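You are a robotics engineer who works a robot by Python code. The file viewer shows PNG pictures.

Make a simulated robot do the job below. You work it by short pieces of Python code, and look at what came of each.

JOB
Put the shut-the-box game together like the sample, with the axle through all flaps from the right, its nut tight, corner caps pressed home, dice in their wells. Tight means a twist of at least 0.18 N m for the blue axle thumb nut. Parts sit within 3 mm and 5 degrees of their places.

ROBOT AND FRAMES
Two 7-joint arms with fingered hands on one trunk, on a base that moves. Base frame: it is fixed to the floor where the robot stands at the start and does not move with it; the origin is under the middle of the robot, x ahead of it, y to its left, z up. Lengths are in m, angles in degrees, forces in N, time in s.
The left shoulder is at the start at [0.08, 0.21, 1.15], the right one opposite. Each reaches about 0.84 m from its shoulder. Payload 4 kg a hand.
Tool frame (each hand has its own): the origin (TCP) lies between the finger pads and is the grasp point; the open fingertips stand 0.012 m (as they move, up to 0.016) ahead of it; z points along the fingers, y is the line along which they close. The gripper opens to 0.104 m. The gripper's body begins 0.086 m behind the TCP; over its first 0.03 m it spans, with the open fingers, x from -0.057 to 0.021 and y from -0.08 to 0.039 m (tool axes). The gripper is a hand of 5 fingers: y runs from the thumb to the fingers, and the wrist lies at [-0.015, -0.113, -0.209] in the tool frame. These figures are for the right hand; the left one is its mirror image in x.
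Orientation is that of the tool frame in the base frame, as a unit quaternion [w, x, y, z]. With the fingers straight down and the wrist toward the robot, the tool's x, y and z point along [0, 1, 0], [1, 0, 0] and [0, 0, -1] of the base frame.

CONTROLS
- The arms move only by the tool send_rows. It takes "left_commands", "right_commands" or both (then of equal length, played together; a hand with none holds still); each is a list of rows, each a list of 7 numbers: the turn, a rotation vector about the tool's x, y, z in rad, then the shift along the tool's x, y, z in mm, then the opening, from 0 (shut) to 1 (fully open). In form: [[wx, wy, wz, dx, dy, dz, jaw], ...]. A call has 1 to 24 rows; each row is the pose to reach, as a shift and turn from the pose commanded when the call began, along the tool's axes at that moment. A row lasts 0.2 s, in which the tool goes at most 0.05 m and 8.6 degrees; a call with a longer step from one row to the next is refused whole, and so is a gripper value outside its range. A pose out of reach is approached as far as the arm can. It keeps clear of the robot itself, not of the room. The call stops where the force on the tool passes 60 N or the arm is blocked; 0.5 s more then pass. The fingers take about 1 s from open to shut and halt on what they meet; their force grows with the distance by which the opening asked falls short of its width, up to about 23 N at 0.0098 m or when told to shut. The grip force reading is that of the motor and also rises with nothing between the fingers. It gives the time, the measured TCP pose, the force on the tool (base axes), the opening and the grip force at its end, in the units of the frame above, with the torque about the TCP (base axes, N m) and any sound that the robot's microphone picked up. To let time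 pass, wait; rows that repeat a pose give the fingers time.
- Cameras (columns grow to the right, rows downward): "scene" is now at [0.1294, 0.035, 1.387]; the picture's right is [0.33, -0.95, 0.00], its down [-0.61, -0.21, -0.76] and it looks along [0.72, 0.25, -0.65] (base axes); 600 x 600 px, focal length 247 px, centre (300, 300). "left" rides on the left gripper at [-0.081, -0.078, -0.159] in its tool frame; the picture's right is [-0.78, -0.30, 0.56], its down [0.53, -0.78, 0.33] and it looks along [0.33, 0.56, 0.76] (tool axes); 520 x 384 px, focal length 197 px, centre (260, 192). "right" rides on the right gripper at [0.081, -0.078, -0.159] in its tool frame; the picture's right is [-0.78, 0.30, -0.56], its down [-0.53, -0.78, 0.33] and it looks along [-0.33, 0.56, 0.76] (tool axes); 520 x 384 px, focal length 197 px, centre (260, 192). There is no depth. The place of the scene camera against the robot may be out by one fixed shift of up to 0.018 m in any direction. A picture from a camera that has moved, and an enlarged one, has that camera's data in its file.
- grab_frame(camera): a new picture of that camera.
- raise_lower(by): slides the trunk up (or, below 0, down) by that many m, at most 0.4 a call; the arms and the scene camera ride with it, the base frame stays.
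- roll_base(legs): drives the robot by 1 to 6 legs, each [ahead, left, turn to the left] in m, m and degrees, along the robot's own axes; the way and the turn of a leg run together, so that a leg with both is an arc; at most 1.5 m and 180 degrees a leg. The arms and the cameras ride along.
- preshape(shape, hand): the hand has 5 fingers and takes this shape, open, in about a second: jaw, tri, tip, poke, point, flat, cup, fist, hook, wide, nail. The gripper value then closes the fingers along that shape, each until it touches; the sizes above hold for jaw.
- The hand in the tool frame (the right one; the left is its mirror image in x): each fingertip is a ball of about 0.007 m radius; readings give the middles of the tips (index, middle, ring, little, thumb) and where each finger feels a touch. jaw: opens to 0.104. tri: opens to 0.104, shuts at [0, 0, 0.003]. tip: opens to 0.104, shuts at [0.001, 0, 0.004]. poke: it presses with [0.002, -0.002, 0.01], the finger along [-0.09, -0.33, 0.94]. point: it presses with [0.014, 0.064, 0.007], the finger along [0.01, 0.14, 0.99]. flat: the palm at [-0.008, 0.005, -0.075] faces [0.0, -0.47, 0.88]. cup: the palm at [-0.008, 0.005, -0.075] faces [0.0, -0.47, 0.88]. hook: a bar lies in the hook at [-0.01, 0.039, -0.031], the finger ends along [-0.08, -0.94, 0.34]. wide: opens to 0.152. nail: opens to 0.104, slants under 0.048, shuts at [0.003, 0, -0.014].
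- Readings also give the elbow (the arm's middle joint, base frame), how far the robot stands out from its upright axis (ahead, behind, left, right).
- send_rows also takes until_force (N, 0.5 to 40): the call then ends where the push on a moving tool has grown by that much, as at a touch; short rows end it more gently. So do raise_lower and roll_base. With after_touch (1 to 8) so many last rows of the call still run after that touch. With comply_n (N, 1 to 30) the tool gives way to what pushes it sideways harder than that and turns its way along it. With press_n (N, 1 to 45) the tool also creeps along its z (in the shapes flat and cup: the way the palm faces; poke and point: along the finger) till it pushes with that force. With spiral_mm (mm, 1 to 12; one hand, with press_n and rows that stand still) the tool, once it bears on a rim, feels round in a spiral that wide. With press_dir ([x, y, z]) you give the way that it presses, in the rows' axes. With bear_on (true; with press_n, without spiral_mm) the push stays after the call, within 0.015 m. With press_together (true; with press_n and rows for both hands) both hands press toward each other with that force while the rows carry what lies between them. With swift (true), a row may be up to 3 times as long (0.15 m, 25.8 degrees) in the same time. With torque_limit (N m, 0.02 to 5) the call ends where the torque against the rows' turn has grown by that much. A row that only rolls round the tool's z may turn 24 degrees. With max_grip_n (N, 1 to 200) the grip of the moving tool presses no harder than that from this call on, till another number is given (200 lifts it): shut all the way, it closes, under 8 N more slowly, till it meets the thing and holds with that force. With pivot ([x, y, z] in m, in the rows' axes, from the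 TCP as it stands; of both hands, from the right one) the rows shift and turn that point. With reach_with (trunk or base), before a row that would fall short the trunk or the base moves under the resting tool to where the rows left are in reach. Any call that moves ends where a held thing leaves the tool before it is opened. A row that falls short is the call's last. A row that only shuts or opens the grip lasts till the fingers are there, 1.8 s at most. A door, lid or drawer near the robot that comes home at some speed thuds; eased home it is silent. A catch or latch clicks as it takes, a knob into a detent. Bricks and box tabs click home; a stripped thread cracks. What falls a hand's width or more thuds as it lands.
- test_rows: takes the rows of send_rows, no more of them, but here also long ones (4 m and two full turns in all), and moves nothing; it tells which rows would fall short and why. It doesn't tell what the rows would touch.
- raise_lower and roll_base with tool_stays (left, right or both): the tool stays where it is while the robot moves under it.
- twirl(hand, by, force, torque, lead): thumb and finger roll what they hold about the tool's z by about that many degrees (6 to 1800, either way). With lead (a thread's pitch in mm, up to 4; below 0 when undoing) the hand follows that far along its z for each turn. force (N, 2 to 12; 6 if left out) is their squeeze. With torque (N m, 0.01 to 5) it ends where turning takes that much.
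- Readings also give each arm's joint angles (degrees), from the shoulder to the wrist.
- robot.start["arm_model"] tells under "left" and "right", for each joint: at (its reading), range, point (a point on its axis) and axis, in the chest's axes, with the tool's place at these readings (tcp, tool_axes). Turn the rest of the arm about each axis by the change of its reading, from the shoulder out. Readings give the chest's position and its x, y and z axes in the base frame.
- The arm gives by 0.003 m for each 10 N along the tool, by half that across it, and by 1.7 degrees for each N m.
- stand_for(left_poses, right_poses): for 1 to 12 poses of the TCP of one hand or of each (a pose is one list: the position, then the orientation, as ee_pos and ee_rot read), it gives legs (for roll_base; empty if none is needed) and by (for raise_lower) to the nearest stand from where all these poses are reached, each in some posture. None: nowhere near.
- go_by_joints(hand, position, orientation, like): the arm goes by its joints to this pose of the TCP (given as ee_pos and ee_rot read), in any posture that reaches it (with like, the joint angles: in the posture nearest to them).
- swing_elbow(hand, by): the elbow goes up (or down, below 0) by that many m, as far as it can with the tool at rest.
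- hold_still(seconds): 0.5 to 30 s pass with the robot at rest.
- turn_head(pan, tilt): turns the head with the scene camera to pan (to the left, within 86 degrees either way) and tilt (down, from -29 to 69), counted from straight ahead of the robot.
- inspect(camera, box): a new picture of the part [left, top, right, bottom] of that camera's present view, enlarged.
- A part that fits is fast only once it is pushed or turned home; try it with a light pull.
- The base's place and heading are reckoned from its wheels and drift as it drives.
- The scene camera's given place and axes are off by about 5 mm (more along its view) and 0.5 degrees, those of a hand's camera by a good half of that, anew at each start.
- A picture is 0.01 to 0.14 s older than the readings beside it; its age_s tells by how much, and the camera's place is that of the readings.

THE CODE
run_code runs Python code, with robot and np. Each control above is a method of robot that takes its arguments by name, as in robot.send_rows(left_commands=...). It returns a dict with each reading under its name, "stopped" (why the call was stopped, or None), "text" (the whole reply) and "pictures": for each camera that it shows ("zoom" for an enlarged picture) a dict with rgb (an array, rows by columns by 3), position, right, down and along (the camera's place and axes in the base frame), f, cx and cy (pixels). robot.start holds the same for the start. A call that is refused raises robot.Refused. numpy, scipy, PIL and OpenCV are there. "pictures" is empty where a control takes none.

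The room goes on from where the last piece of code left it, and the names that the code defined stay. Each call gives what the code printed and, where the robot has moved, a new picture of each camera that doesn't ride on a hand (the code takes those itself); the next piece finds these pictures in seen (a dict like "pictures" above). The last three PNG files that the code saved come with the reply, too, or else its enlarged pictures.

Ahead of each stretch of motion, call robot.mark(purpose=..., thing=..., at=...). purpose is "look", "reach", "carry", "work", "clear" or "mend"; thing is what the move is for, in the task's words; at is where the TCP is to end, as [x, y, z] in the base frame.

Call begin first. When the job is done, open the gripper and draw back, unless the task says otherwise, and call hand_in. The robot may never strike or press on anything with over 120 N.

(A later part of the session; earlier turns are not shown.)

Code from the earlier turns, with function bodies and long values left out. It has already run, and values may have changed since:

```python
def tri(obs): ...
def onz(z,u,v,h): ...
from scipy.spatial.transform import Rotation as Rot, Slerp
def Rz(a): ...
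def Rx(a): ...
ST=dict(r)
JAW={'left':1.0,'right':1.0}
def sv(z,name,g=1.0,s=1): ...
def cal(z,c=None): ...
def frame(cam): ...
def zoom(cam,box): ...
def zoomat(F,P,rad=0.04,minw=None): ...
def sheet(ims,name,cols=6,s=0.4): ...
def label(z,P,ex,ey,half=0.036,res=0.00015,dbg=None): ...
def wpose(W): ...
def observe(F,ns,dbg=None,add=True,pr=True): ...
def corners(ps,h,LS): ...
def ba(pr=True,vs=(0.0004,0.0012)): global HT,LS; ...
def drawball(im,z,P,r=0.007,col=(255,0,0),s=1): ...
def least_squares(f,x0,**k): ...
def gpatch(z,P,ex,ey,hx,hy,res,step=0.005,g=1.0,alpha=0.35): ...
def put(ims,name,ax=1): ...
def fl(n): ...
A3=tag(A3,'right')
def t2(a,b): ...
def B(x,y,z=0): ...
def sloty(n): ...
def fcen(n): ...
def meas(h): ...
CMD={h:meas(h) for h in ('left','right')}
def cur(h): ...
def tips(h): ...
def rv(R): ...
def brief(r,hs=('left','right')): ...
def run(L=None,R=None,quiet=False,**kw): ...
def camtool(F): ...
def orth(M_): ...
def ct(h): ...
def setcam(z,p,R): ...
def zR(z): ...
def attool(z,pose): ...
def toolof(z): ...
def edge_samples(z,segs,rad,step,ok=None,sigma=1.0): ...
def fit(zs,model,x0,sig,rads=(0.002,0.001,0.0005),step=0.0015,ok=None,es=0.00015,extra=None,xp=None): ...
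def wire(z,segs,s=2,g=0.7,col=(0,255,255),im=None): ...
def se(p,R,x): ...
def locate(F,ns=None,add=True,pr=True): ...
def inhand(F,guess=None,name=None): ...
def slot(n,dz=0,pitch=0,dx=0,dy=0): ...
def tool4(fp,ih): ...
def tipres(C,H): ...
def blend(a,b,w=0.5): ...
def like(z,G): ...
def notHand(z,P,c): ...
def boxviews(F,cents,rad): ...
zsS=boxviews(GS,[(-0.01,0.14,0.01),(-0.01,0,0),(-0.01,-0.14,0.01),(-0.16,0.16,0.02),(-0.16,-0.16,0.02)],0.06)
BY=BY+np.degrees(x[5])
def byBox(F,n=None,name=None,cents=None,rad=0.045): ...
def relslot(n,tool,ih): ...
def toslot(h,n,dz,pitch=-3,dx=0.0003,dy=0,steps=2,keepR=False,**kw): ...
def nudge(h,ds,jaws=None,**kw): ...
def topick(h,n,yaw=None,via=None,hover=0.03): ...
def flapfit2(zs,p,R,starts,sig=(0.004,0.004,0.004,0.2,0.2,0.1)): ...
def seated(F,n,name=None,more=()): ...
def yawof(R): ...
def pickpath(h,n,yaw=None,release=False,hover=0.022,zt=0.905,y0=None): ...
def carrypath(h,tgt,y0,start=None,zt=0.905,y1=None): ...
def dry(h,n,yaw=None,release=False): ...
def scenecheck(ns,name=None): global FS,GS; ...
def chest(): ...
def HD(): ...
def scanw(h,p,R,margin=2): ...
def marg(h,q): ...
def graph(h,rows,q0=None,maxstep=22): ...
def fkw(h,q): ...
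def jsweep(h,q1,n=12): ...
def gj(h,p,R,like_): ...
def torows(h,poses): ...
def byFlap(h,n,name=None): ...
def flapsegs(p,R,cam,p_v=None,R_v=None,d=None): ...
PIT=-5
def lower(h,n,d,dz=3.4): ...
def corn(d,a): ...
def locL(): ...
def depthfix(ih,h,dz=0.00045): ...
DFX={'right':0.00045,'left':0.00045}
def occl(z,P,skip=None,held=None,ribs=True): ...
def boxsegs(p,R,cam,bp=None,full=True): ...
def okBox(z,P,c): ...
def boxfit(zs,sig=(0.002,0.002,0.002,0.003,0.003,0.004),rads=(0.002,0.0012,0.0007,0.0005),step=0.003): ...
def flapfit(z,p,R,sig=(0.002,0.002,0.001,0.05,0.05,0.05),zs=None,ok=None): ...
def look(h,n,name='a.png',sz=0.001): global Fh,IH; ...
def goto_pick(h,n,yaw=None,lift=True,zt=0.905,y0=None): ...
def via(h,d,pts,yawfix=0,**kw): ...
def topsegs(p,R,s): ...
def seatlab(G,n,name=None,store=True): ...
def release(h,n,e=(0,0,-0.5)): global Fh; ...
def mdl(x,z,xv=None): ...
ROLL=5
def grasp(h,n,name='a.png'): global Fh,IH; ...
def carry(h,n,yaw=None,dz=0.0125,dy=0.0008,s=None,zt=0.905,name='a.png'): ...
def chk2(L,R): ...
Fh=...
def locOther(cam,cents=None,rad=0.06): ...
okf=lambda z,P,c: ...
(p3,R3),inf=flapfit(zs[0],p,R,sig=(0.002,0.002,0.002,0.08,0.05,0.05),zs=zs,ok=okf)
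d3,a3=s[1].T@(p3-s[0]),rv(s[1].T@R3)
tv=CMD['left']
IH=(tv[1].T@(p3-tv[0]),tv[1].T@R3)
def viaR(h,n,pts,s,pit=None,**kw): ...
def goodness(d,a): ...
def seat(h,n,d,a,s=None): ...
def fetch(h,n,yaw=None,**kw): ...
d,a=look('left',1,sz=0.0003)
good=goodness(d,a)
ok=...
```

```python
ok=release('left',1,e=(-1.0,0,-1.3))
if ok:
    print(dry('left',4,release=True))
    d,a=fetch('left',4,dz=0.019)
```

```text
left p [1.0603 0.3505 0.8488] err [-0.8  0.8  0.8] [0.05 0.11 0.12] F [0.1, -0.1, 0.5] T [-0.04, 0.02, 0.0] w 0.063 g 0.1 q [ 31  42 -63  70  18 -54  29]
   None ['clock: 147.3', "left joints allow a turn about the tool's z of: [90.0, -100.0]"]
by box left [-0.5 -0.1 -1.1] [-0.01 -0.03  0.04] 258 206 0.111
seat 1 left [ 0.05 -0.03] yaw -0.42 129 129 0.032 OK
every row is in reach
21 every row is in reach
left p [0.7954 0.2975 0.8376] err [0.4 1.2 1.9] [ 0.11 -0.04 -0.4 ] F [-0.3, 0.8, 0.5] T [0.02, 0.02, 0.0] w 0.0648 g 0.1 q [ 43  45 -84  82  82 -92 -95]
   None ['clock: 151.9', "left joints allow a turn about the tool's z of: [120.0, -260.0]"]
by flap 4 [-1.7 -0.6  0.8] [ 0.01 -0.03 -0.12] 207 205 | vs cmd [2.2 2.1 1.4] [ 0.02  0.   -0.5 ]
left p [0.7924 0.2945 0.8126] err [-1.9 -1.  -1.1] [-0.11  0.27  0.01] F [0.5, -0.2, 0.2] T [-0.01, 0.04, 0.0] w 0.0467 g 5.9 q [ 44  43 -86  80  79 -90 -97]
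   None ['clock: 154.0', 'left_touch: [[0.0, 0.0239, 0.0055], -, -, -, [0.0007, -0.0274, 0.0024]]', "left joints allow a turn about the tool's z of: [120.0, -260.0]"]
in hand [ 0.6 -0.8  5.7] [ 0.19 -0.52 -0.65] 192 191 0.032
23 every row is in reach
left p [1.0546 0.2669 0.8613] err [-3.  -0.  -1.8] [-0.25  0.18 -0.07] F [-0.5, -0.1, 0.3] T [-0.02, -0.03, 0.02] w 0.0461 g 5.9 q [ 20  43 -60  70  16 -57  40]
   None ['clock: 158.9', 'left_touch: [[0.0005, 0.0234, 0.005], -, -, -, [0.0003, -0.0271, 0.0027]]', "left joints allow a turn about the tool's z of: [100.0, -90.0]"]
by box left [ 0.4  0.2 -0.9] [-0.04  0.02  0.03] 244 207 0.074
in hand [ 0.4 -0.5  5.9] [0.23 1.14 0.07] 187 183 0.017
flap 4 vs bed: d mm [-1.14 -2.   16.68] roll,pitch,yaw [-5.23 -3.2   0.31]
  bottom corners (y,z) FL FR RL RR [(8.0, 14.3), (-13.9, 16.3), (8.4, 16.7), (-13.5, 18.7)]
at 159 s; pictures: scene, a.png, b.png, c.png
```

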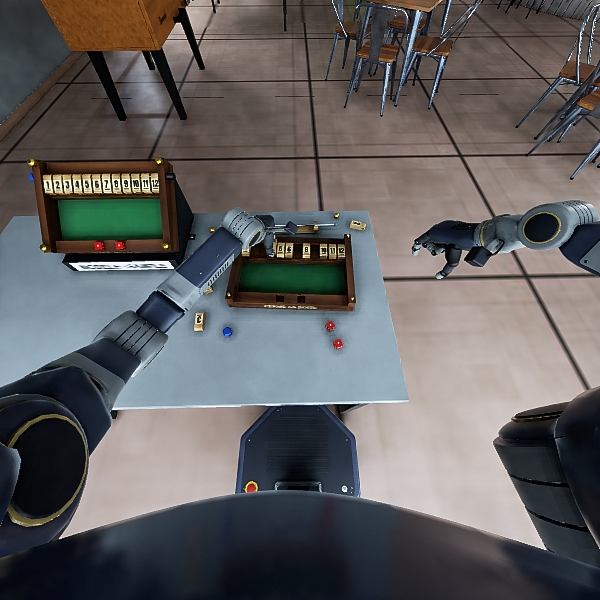

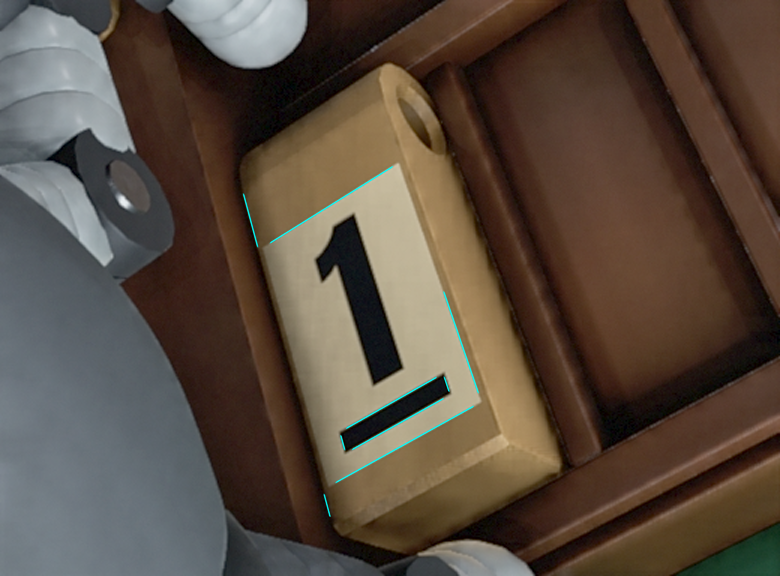

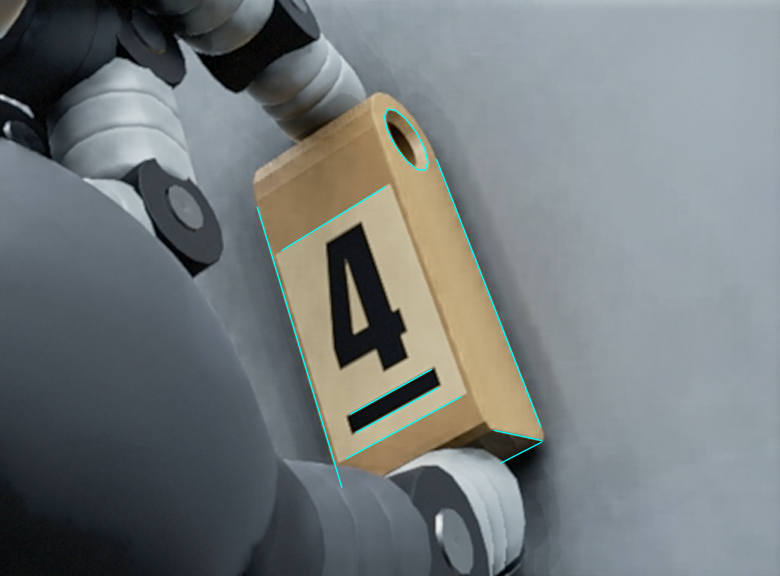

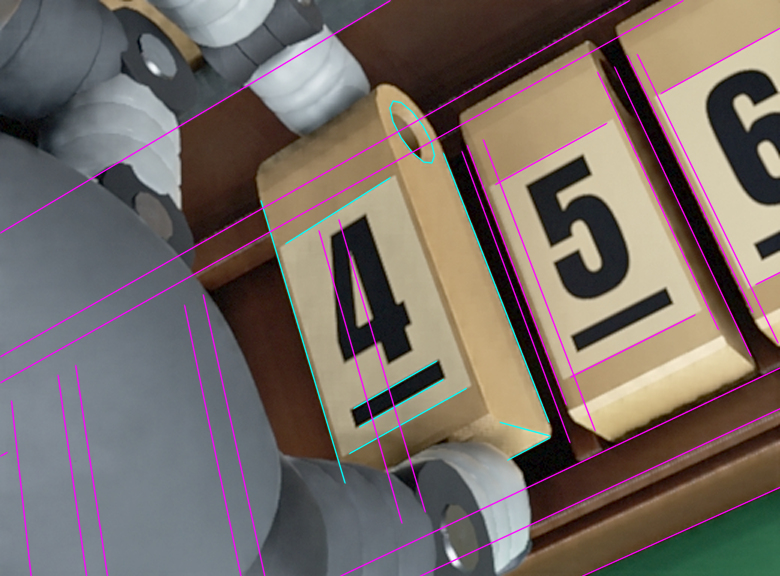

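```python
d,a,good=seat('left',4,d,a);ok=False
if good: ok=release('left',4,e=(0,0,0))
if ok:
    print(dry('left',3,release=True));print(dry('left',7,release=True))
    rows=pickpath('left',3,release=True)[1:];print(len(rows))
    o=graph('left',rows,np.array(ST['left_joint angles']));print(o[0],o[1][::4].round(0),o[1][-1].round(0))
```

```text
left p [1.057  0.2675 0.8491] err [-0.4 -1.5  1. ] [ 0.05  0.31 -0.07] F [-0.4, -0.1, 0.9] T [0.01, -0.02, 0.01] w 0.0462 g 6.4 q [ 22  42 -62  69  14 -53  40]
   None ['clock: 160.8', 'left_touch: [[-0.0005, 0.0245, 0.0048], -, -, -, [-0.0008, -0.0266, 0.0031]]', "left joints allow a turn about the tool's z of: [100.0, -100.0]"]
by box left [-0.2  1.3 -1.3] [-0.12  0.01  0.1 ] 270 207 0.08
in hand [ 0.3 -0.4  6. ] [0.63 1.02 0.41] 211 209 0.024
flap 4 vs bed: d mm [0.35 0.59 5.02] roll,pitch,yaw [-4.62 -4.95  0.11]
  bottom corners (y,z) FL FR RL RR [(10.8, 2.0), (-11.2, 3.8), (11.0, 5.7), (-10.9, 7.5)]
good
left p [1.0576 0.2683 0.85  ] err [ 0.4 -0.4  0.7] [ 0.05  0.16 -0.03] F [0.3, -1.9, 0.7] T [0.02, 0.02, -0.01] w 0.0635 g 0.0 q [ 22  42 -62  69  14 -53  40]
   None ['clock: 162.5', 'left_mean force: [0.15, -0.03, -0.06]', 'right_mean force: [-0.08, -0.07, 0.05]', "left joints allow a turn about the tool's z of: [100.0, -100.0]"]
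by box left [-0.5  0.8 -1.5] [-0.13 -0.01  0.16] 278 221 0.085
seat 4 left [ 0.41 -0.3 ] yaw 0.17 135 135 0.023 OK
every row is in reach
every row is in reach
27
21.125558137095368 [[  27.   54.  -82.   70.   24.  -50.   54.]
 [  34.   61.  -84.   75.   49.  -52.   19.]
 [  43.   62.  -83.   74.   77.  -55.  -28.]
 [  45.   71.  -92.   68.  107.  -63.  -68.]
 [  41.   79. -105.   61.  125.  -75. -101.]
 [  37.   84. -117.   59.  131.  -85. -128.]
 [  37.   84. -123.   64.  121.  -88. -148.]] [  41.   77. -117.   66.  107.  -92. -151.]
at 162 s; pictures: scene, a.png
```

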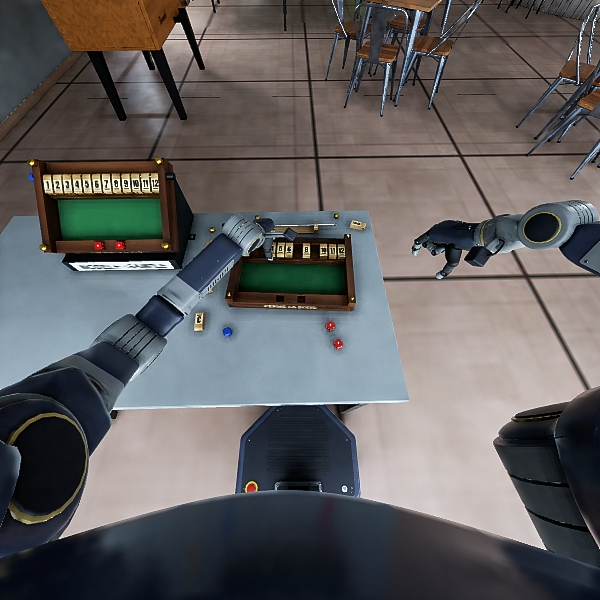

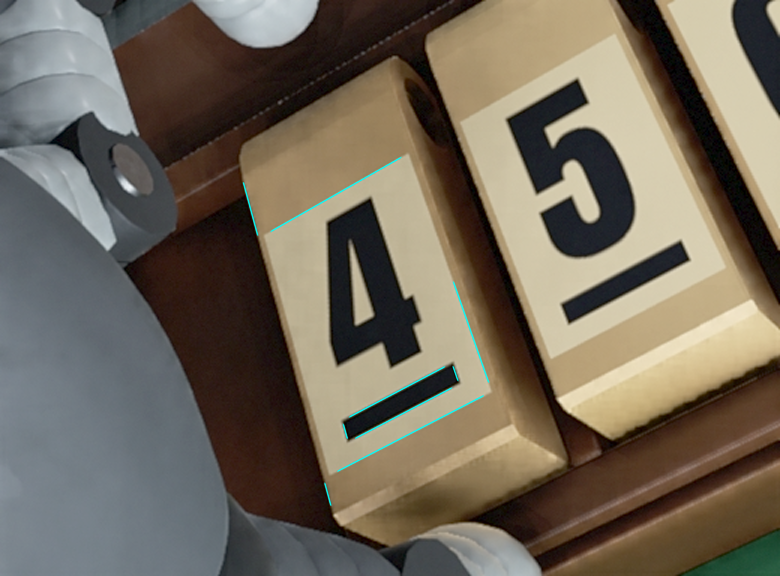

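```python
d,a=fetch('left',3,dz=0.019)
```

```text
27 every row is in reach
left p [0.824  0.4636 0.8367] err [-1.4 -2.5  1. ] [-0.31 -0.34  0.02] F [-0.6, 0.3, 0.0] T [-0.03, 0.0, 0.05] w 0.0658 g 0.0 q [  45   66 -101   68   91 -103 -148]
   None ['clock: 168.7', "left joints allow a turn about the tool's z of: [40.0, -260.0]"]
by flap 3 [-1.2 -0.7 -1.1] [-0.02 -0.03 -0.07] 178 171 | vs cmd [ 1.5 -1.9  1.9] [-0.16 -0.32  0.05]
left p [0.823  0.4664 0.813 ] err [-1.4  0.4 -0.7] [0.27 0.24 0.19] F [0.3, -0.3, -0.3] T [0.03, 0.02, 0.0] w 0.0465 g 6.0 q [  45   64 -102   66   88 -100 -149]
   None ['clock: 170.6', 'left_touch: [[0.0001, 0.0248, 0.0046], -, -, -, [0.0001, -0.0276, 0.0028]]', "left joints allow a turn about the tool's z of: [40.0, -270.0]"]
in hand [1.6 0.3 5.7] [ 0.1  -1.13  0.14] 177 139 0.057
28 every row is in reach
left p [1.0568 0.2947 0.8591] err [-1.2  1.7 -4. ] [ 0.18 -0.01 -0.21] F [-0.5, 0.5, 0.2] T [0.0, -0.01, -0.02] w 0.0475 g 5.9 q [ 30  56 -84  70  29 -50  50]
   None ['clock: 177.1', 'left_touch: [[0.0003, 0.0252, 0.0037], -, -, -, [-0.0001, -0.0267, 0.003]]', "left joints allow a turn about the tool's z of: [30.0, -100.0]"]
by box left [ 0.   1.  -0.8] [-0.03 -0.05 -0.03] 245 198 0.073
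in hand [ 0.7 -0.3  4.8] [ 0.18 -0.41  0.83] 192 187 0.018
flap 3 vs bed: d mm [-1.1   0.08 15.29] roll,pitch,yaw [-4.85 -4.31  0.2 ]
  bottom corners (y,z) FL FR RL RR [(10.2, 12.5), (-11.7, 14.4), (10.5, 15.8), (-11.4, 17.6)]
at 177 s; pictures: scene, b.png, c.png
```

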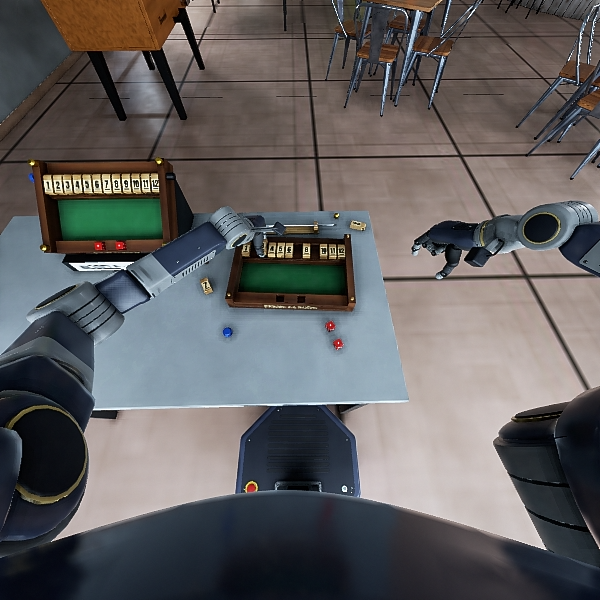

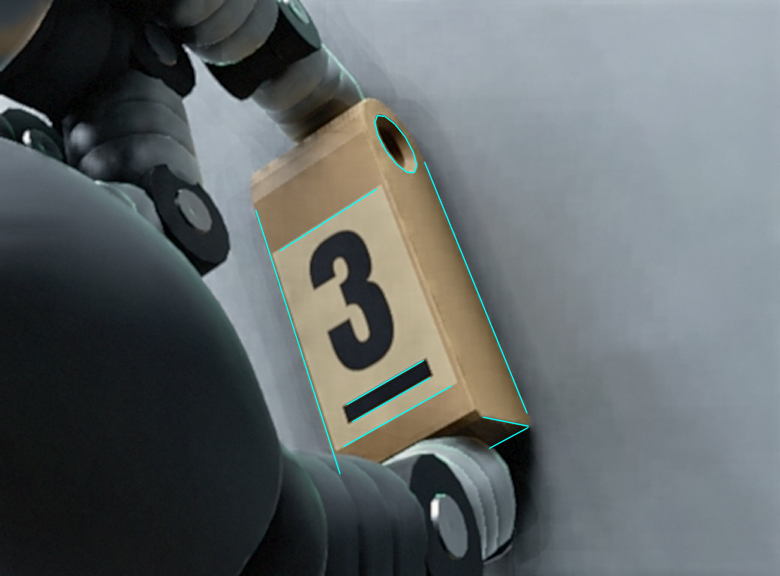

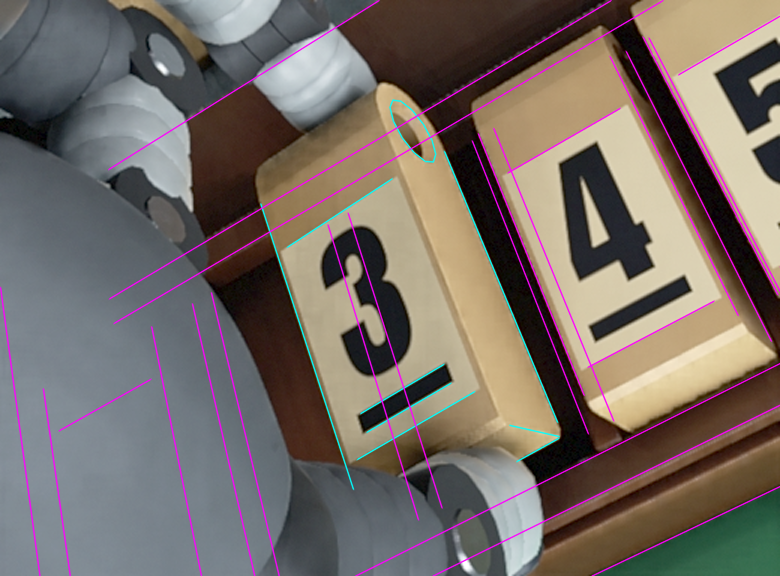

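```python
d,a,good=seat('left',3,d,a);ok=False
if good: ok=release('left',3,e=(0,0,0))
if ok: d,a=fetch('left',7,dz=0.020)
```

```text
left p [1.058  0.2961 0.8501] err [-0.8  0.6  3.1] [0.4  0.44 0.52] F [0.5, -0.4, 0.8] T [0.0, 0.02, 0.0] w 0.0468 g 6.1 q [ 30  55 -84  69  28 -48  51]
   None ['clock: 179.1', 'left_touch: [[-0.0003, 0.0246, 0.0036], -, -, -, [-0.0003, -0.0274, 0.0031]]', "left joints allow a turn about the tool's z of: [30.0, -100.0]"]
by box left [-0.2  0.2 -1.6] [-0.09 -0.08  0.05] 267 192 0.105
in hand [ 1.4 -0.1  4.7] [ 3.17 -0.   -0.56] 202 201 0.021
flap 3 vs bed: d mm [0.54 2.48 5.43] roll,pitch,yaw [-1.77 -4.41 -1.08]
  bottom corners (y,z) FL FR RL RR [(13.7, 3.2), (-8.3, 3.9), (12.9, 6.5), (-9.1, 7.2)]
NOT GOOD
at 179 s; pictures: scene, a.png
```

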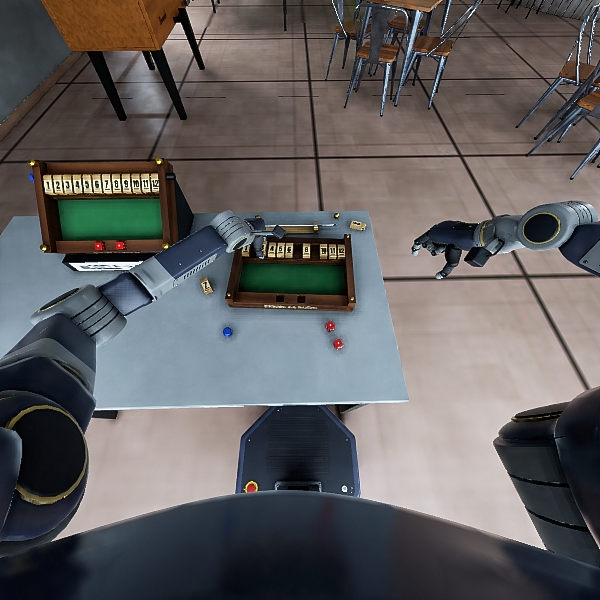

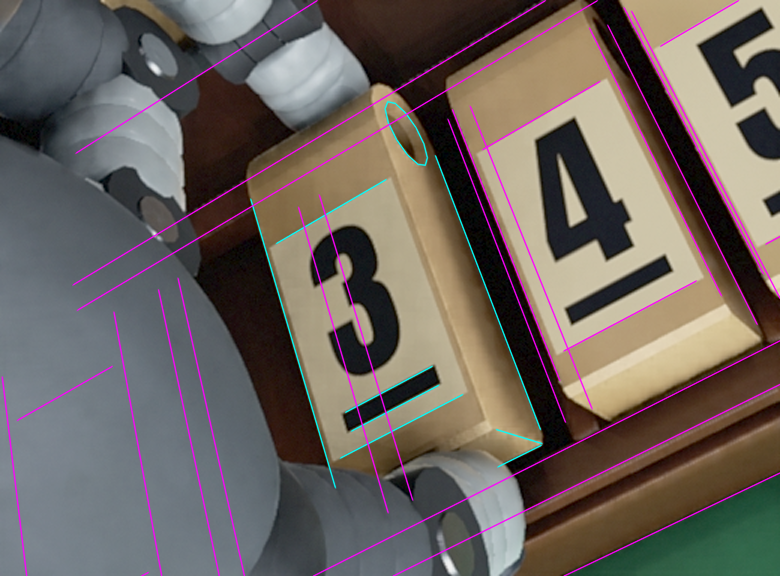

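```python
p,R=CMD['left'];Rb=Rz(BY);fc=p+R@IH[0];rows=[]
for e,ro in (((0,-0.5,-0.4),2),((0,-1.2,-0.8),4),((0,-2.3,-0.9),4),((0,-3.0,-1.0),4),((0,-3.0,-1.3),4),((0,-3.0,-1.3),4)):
    D=Rb@Rz(0.2*ro)@Rx(ro)@Rb.T;Rn=D@R;rows.append((fc+Rb@np.array(e)/1000-Rn@IH[0],Rn,0.3))
r=run(L=rows);d,a=look('left',3,sz=0.0003);good=goodness(d,a)
```

```text
left p [1.0562 0.2907 0.8469] err [-2.4 -2.2 -0.2] [ 0.08  0.1  -0.15] F [1.6, 1.7, 0.4] T [0.01, -0.01, 0.0] w 0.0468 g 5.7 q [ 27  55 -85  69  23 -52  54]
   None ['clock: 181.0', 'left_touch: [[0.0009, 0.0252, 0.0049], -, -, -, [0.0007, -0.0269, 0.0033]]', "left joints allow a turn about the tool's z of: [30.0, -90.0]"]
by box left [-0.1  0.1 -0.2] [-0.05 -0.06  0.04] 253 201 0.085
in hand [1.4 0.  4.6] [6.18 0.02 0.02] 157 155 0.04
flap 3 vs bed: d mm [-0.71 -1.34  4.69] roll,pitch,yaw [ 5.41 -4.45  0.17]
  bottom corners (y,z) FL FR RL RR [(10.4, 3.8), (-11.5, 1.8), (10.3, 7.2), (-11.6, 5.1)]
good
at 181 s; pictures: scene, a.png
```

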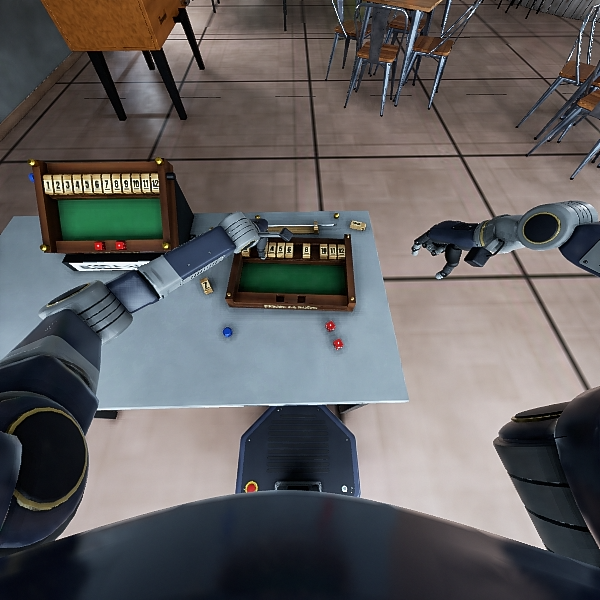

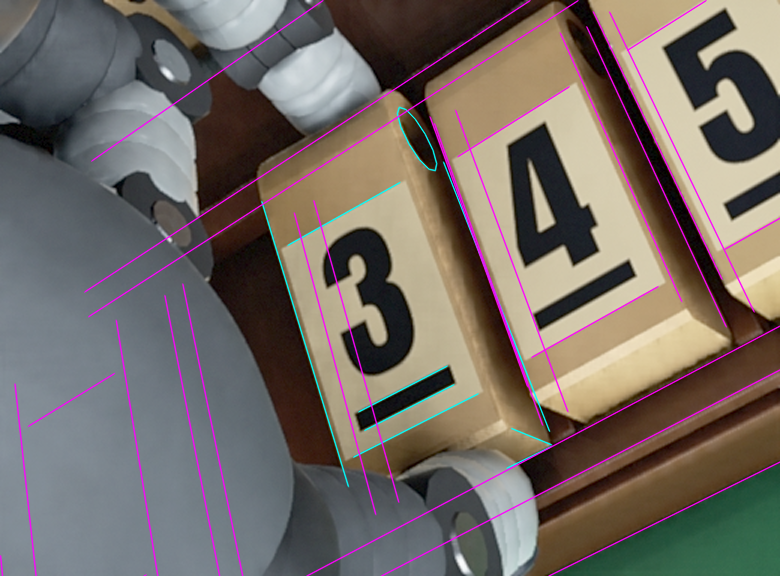

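```python
def seat(h,n,d,a,s=None):
    s=(1 if h=='right' else -1) if s is None else s
    z0=d[2]*1000;pts=[(0.5,1.0*s,z) for z in np.linspace(z0,6.0,max(2,int((z0-6.0)/3)+2))[1:]]
    r=viaR(h,n,pts+[(0.5,1.0*s,4.2),(0.5,0.9*s,3.8),(0.5,-0.2*s,3.8),(0.5,-0.9*s,3.8),(0.5,-0.9*s,3.8)],s)
    d,a=look(h,n,sz=0.0003);return d,a,goodness(d,a)
ok=release('left',3,e=(0.3,0.2,0))
if ok: d,a=fetch('left',7,dz=0.020)
```

```text
left p [1.0558 0.2903 0.8467] err [-1.7 -2.1 -0.8] [-0.07  0.23 -0.05] F [-0.6, -0.1, -0.6] T [-0.03, -0.03, -0.02] w 0.0612 g 0.0 q [ 27  55 -85  69  23 -52  54]
   None ['clock: 182.6', "left joints allow a turn about the tool's z of: [30.0, -90.0]"]
by box left [ 0.  -0.1 -0.2] [-0.04 -0.04  0.09] 251 195 0.105
seat 3 left [0.32 0.23] yaw -0.24 133 133 0.027 OK
10 every row is in reach
left p [0.947  0.4693 0.8359] err [0.8 1.1 0.2] [-0.16 -0.04  0.08] F [-0.3, 0.0, 0.4] T [-0.01, 0.01, 0.0] w 0.0634 g 0.0 q [ 63  47 -96  92  13 -70  68]
   None ['clock: 185.1', "left joints allow a turn about the tool's z of: [50.0, -140.0]"]
by flap 7 [ 0.4 -0.4  0.2] [0.03 0.   0.01] 176 158 | vs cmd [ 0.9  0.6 -0.6] [-0.15 -0.08 -0.07]
left p [0.9468 0.4684 0.8146] err [-0.3 -0.2  0.9] [-0.09 -0.14  0.08] F [-0.3, -0.2, 2.1] T [0.03, -0.03, -0.05] w 0.0468 g 6.1 q [ 62  45 -97  89  12 -68  68]
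   None ['clock: 187.1', 'left_touch: [[0.0, 0.0252, 0.0049], -, -, -, [0.0, -0.027, 0.003]]', "left joints allow a turn about the tool's z of: [50.0, -140.0]"]
in hand [ 0.1 -0.3  5.8] [ 0.22 -0.65  1.08] 143 121 0.082
13 every row is in reach
left p [1.0536 0.1872 0.8656] err [0.8 0.6 1.6] [-0.14  0.29  0.13] F [0.5, 0.1, -0.2] T [0.01, -0.01, -0.02] w 0.0466 g 5.9 q [ 12  57 -80  64  24 -54  61]
   None ['clock: 190.6', 'left_touch: [[-0.0006, 0.0244, 0.005], -, -, -, [0.0, -0.0266, 0.0028]]', "left joints allow a turn about the tool's z of: [40.0, -80.0]"]
by box left [ 0.  -0.8 -0.4] [0.   0.08 0.08] 194 156 0.075
in hand [0.8 0.3 6.7] [0.3  0.4  0.24] 171 167 0.017
flap 7 vs bed: d mm [ 1.76  0.83 19.42] roll,pitch,yaw [-4.99 -3.75 -1.06]
  bottom corners (y,z) FL FR RL RR [(11.5, 16.9), (-10.4, 18.8), (10.8, 19.7), (-11.1, 21.6)]
at 191 s; pictures: scene, a.png, b.png, c.png
```

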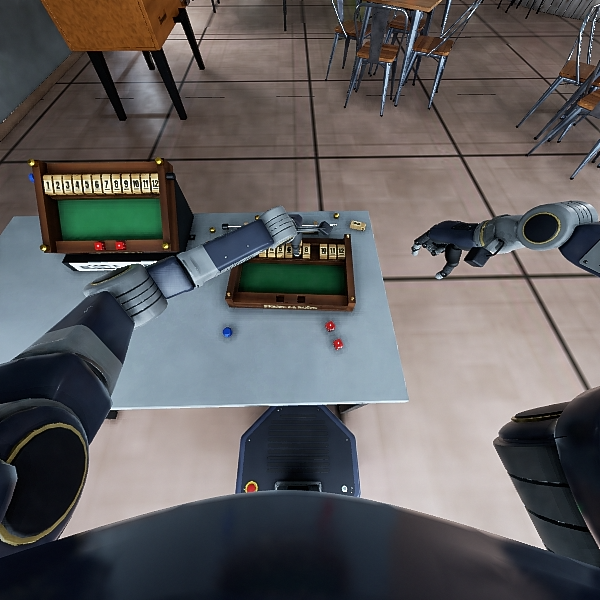

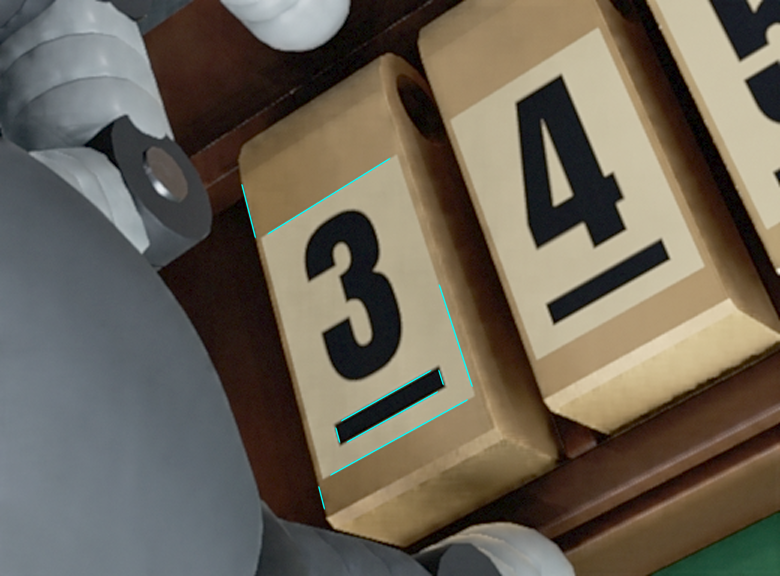

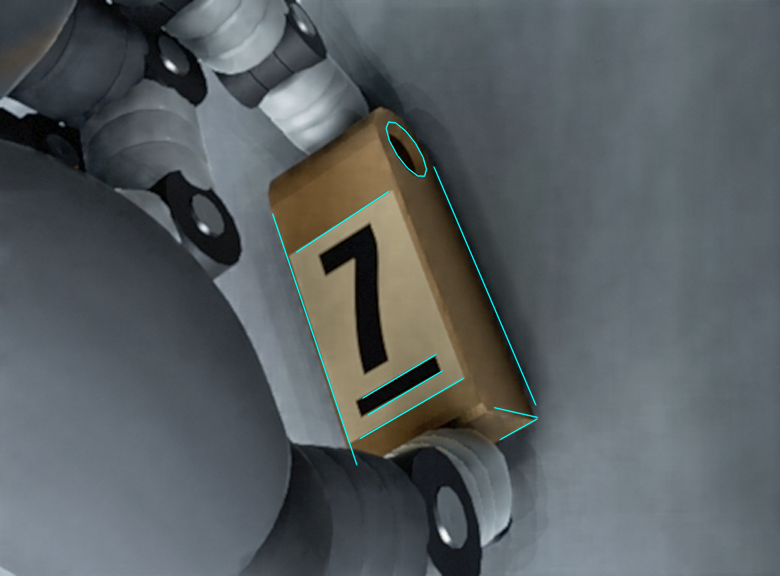

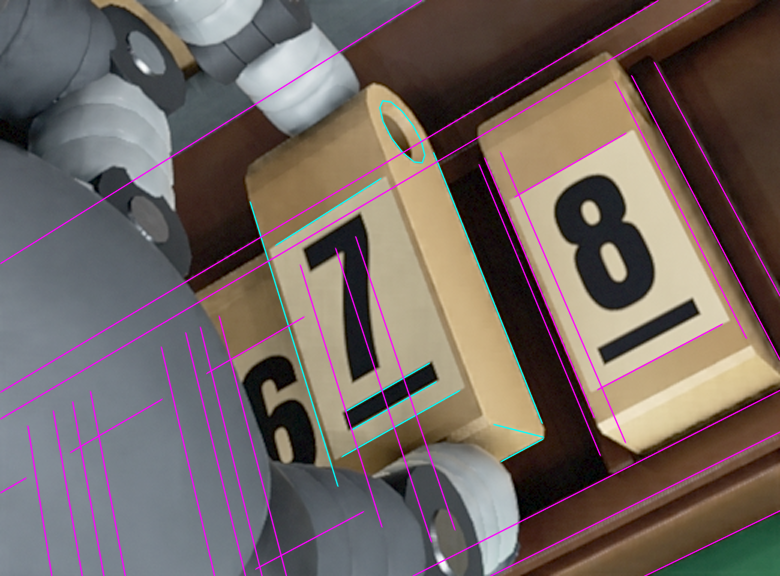

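```python
d,a,good=seat('left',7,d,a);ok=False
if good: ok=release('left',7,e=(0,0,0))
```

```text
left p [1.0519 0.1883 0.8491] err [-0.3  0.6  0.4] [ 0.07 -0.24  0.16] F [0.4, -0.4, 1.7] T [0.03, 0.04, 0.0] w 0.0466 g 6.3 q [ 12  55 -82  63  20 -53  65]
   None ['clock: 192.7', 'left_touch: [[-0.0005, 0.025, 0.0047], -, -, -, [0.0003, -0.0274, 0.0029]]', "left joints allow a turn about the tool's z of: [30.0, -80.0]"]
by box left [-0.6 -0.4 -1.4] [ 0.   -0.04  0.03] 192 156 0.073
in hand [0.3 0.4 6.7] [-4.74  0.72  1.2 ] 168 166 0.019
flap 7 vs bed: d mm [0.34 0.06 3.52] roll,pitch,yaw [-10.    -5.05   0.51]
  bottom corners (y,z) FL FR RL RR [(9.1, -0.4), (-12.6, 3.4), (9.8, 3.3), (-11.9, 7.1)]
NOT GOOD
at 193 s; pictures: scene, a.png
```

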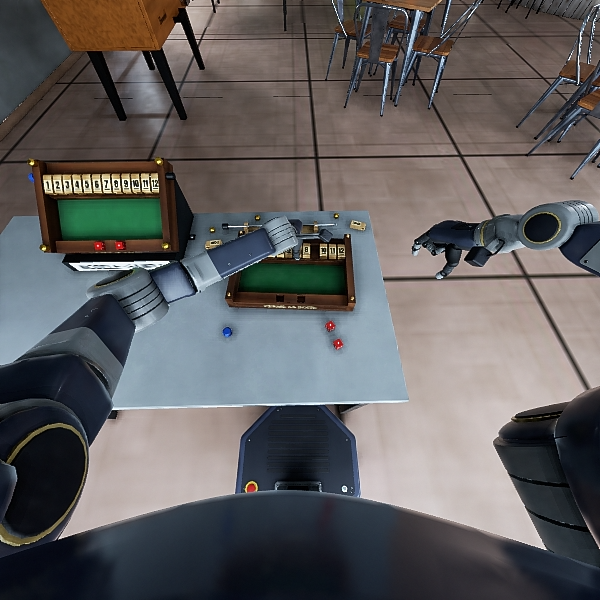

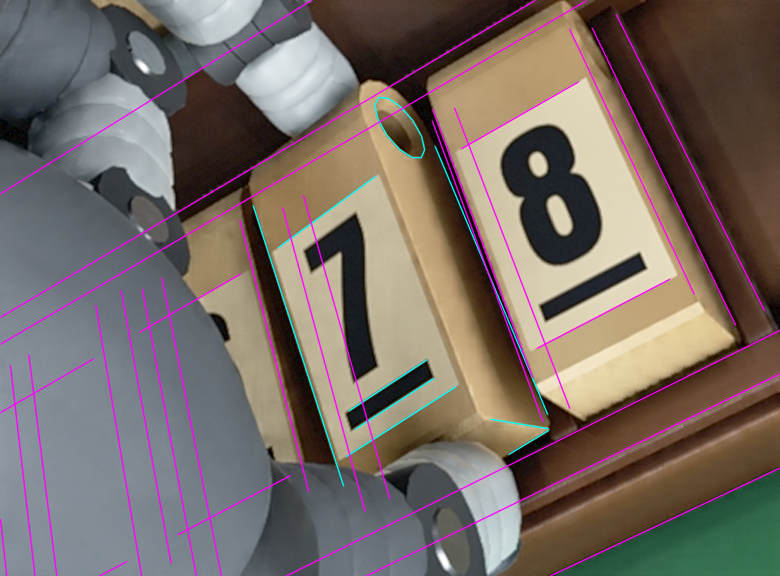

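```python
def adjust(h,steps):
    p,R=CMD[h];Rb=Rz(BY);fc=p+R@IH[0];rows=[]
    for e,ro in steps:
        Rn=Rb@Rx(ro)@Rb.T@R;rows.append((fc+Rb@np.array(e)/1000-Rn@IH[0],Rn,0.3))
    return run(**{h[0].upper():rows})
r=adjust('left',[((0,0.2,1.2),1),((0,0.8,1.2),3),((0,1.1,1.2),3),((0,1.1,1.2),3)]);d,a=look('left',7,sz=0.0003);good=goodness(d,a)
if good: ok=release('left',7,e=(0,0,0))
```

```text
left p [1.0516 0.1872 0.8507] err [-0.3 -1.   1.1] [-0.06  0.42  0.1 ] F [0.7, -0.8, -0.1] T [-0.04, 0.0, 0.04] w 0.0466 g 5.9 q [ 10  56 -82  62  20 -55  64]
   None ['clock: 193.7', 'left_touch: [[0.0008, 0.0251, 0.0051], -, -, -, [0.0002, -0.0264, 0.0033]]', "left joints allow a turn about the tool's z of: [40.0, -70.0]"]
by box left [-0.9  0.1 -0.6] [ 0.03 -0.01 -0.02] 180 151 0.078
in hand [0.5 0.5 7. ] [-2.2   0.41  0.87] 199 198 0.021
flap 7 vs bed: d mm [0.92 1.2  5.02] roll,pitch,yaw [-4.55 -4.97  0.15]
  bottom corners (y,z) FL FR RL RR [(11.4, 2.0), (-10.6, 3.8), (11.6, 5.8), (-10.3, 7.5)]
good
left p [1.0517 0.1871 0.8507] err [-0.7 -0.8  0.5] [ 0.02 -0.01  0.15] F [0.3, 0.3, 0.2] T [0.0, -0.04, -0.01] w 0.0631 g 0.0 q [ 10  56 -82  62  20 -55  64]
   None ['clock: 195.3', 'left_mean force: [0.26, -0.04, -0.07]', 'right_mean force: [0.05, 0.23, 0.12]', "left joints allow a turn about the tool's z of: [40.0, -70.0]"]
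by box left [-1.   0.2 -0.9] [ 0.01 -0.08 -0.  ] 181 160 0.066
seat 7 left [ 0.69 -0.09] yaw 0.02 135 135 0.018 OK
at 195 s; pictures: scene, a.png
```

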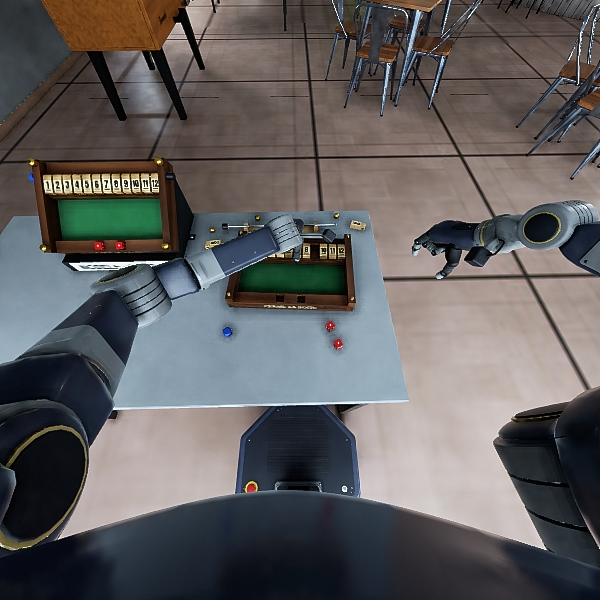

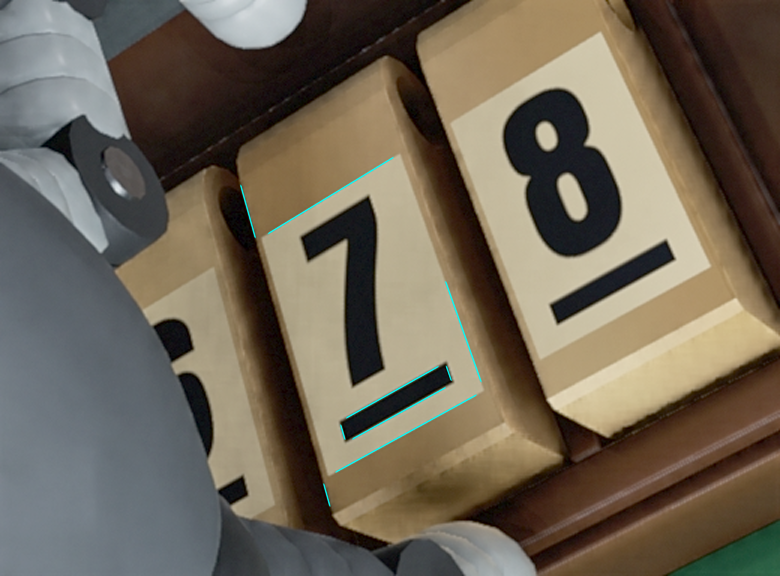

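```python
ONT=[2,9]
GR=locOther('right');FS=frame('scene');GS=locOther('scene');GLh=attool(Fh,CMD['left'])
sv(GR,'a.png',0.8,2)
zR1=like(zoomat(GR,[1.16,0.09,0.83],0.05),GR);sv(zR1,'b.png',0.8,2)
zS1=like(zoomat(GS,[1.16,0.09,0.83],0.05,minw=50),GS);sv(zS1,'c.png',0.8,1.5)
```

```text
right [-0.6 -0.2  0.7] 470 440 0.046
scene [-0.1  0.   0.1] 933 697 0.074
at 195 s; pictures: a.png, b.png, c.png
```

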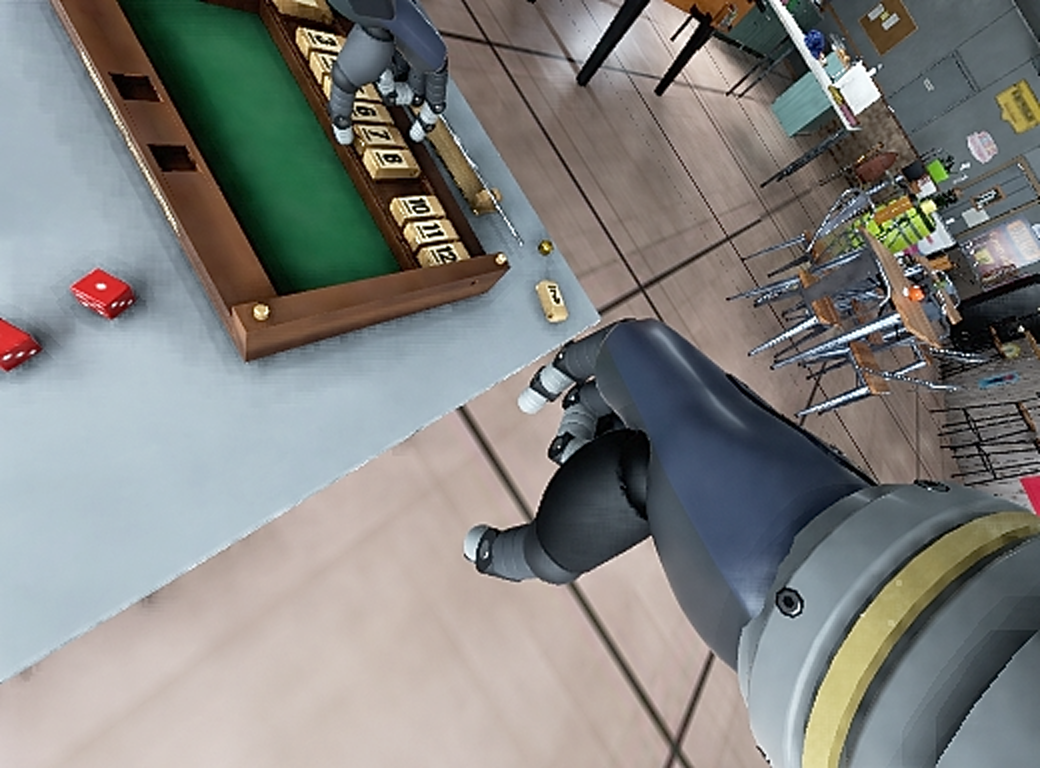

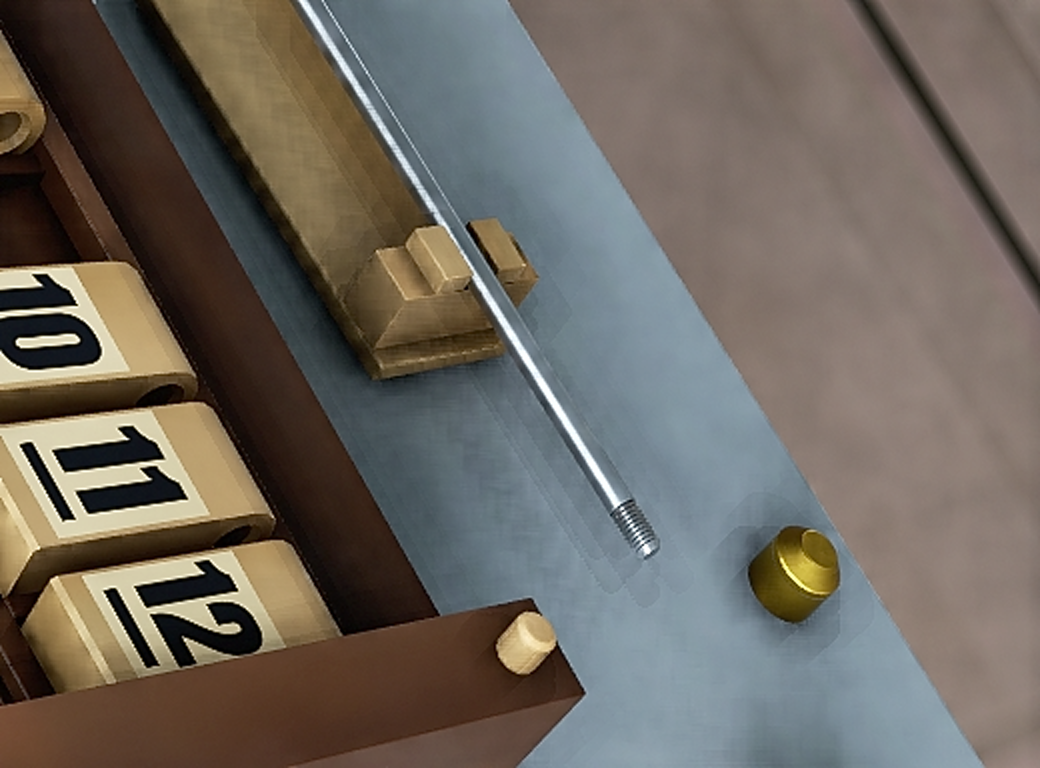

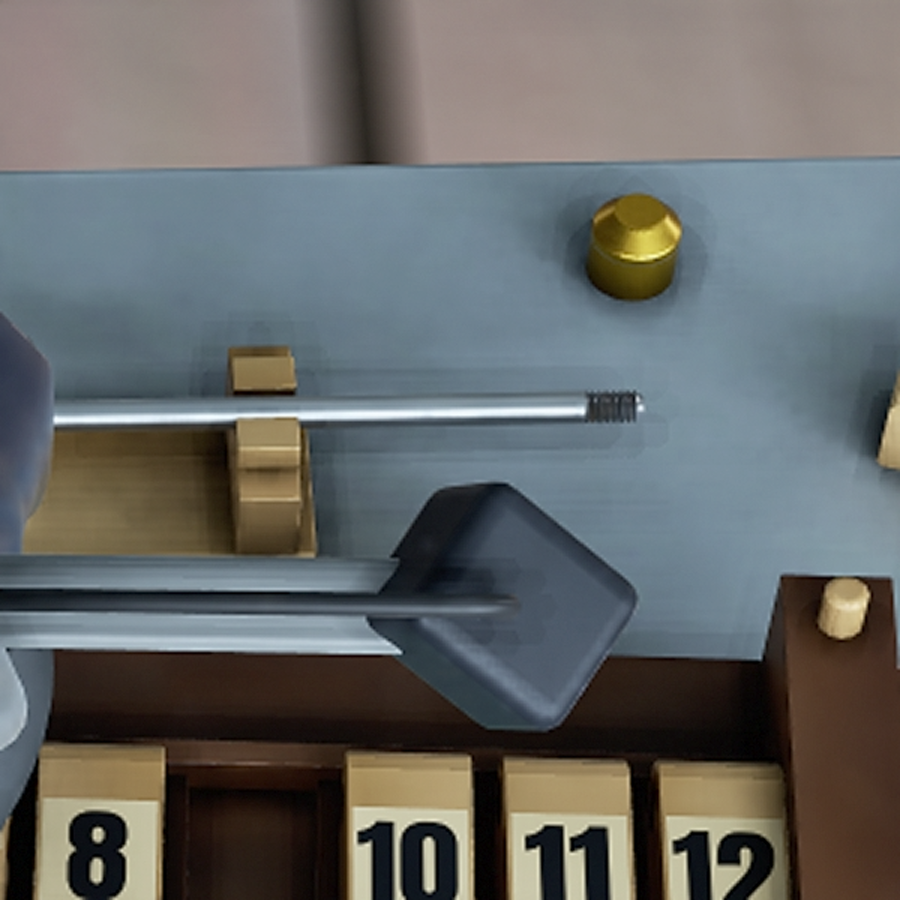

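```python
def T2(*obs):
    x,e=tri([(z,u/s,v/s) for z,u,v,s in obs]);return x,e
print('tip',T2((zR1,648,551,2),(zS1,643,406,1.5)))
print('thread start',T2((zR1,623,506,2),(zS1,586,407,1.5)))
print('cap top',T2((zR1,817,549,2),(zS1,638,212,1.5)))
print('peg top',T2((zR1,539,632,2),(zS1,845,594,1.5)))
print('post lug top',T2((zR1,449,279,2),(zS1,299,448,1.5)),T2((zR1,418,229,2),(zS1,238,448,1.5)))
print('rest base corner',T2((zR1,374,378,2),(zS1,316,556,1.5)))
cal(A3);z0=zsS[0]
print('knob face centre',T2((A3,680,285,2),(z0,277,292,1.6)))
for nm,a,b in (('capA',(212,8),(54,605)),('capB',(586,152),(121,309)),('capC',(893,600),(554,193))):
    print(nm,T2((A3,*a,2),(z0,*b,1.6)))
print('knob ends',onz(z0,215/1.6,292/1.6,0.8285),onz(z0,277/1.6,292/1.6,0.8285),'posts',onz(z0,430/1.6,305/1.6,0.832),onz(z0,460/1.6,305/1.6,0.832))
zS2=like(zoom('scene',[20,140,220,300]),GS);sv(zS2,'a.png',0.7,1.6)
zS3=like(zoomat(GS,[0.79,0.37,0.81],0.025,minw=30),GS);sv(zS3,'b.png',0.8,1.2)
sv(GLh,'c.png',0.8,2)
```

```text
tip (array([1.1735, 0.0524, 0.8246]), [0.3, 0.3])
thread start (array([1.1741, 0.0631, 0.8243]), [0.0, 0.0])
cap top (array([1.2355, 0.0468, 0.815 ]), [0.2, 0.2])
peg top (array([1.0949, 0.028 , 0.8585]), [0.2, 0.2])
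post lug top (array([1.1645, 0.1184, 0.8245]), [0.2, 0.2]) (array([1.1642, 0.13  , 0.8248]), [0.1, 0.1])
rest base corner (array([1.1566, 0.1143, 0.8021]), [1.1, 1.1])
knob face centre (array([1.1685, 0.422 , 0.8276]), [0.8, 0.8])
capA (array([1.0372, 0.4827, 0.818 ]), [0.6, 0.6])
capB (array([1.1676, 0.4801, 0.8187]), [1.0, 1.0])
capC (array([1.2248, 0.3296, 0.8176]), [0.7, 0.7])
knob ends [1.167  0.4436 0.8285] [1.1667 0.4217 0.8285] posts [1.1563 0.3662 0.832 ] [1.1562 0.3557 0.832 ]
at 195 s; pictures: a.png, b.png, c.png
```

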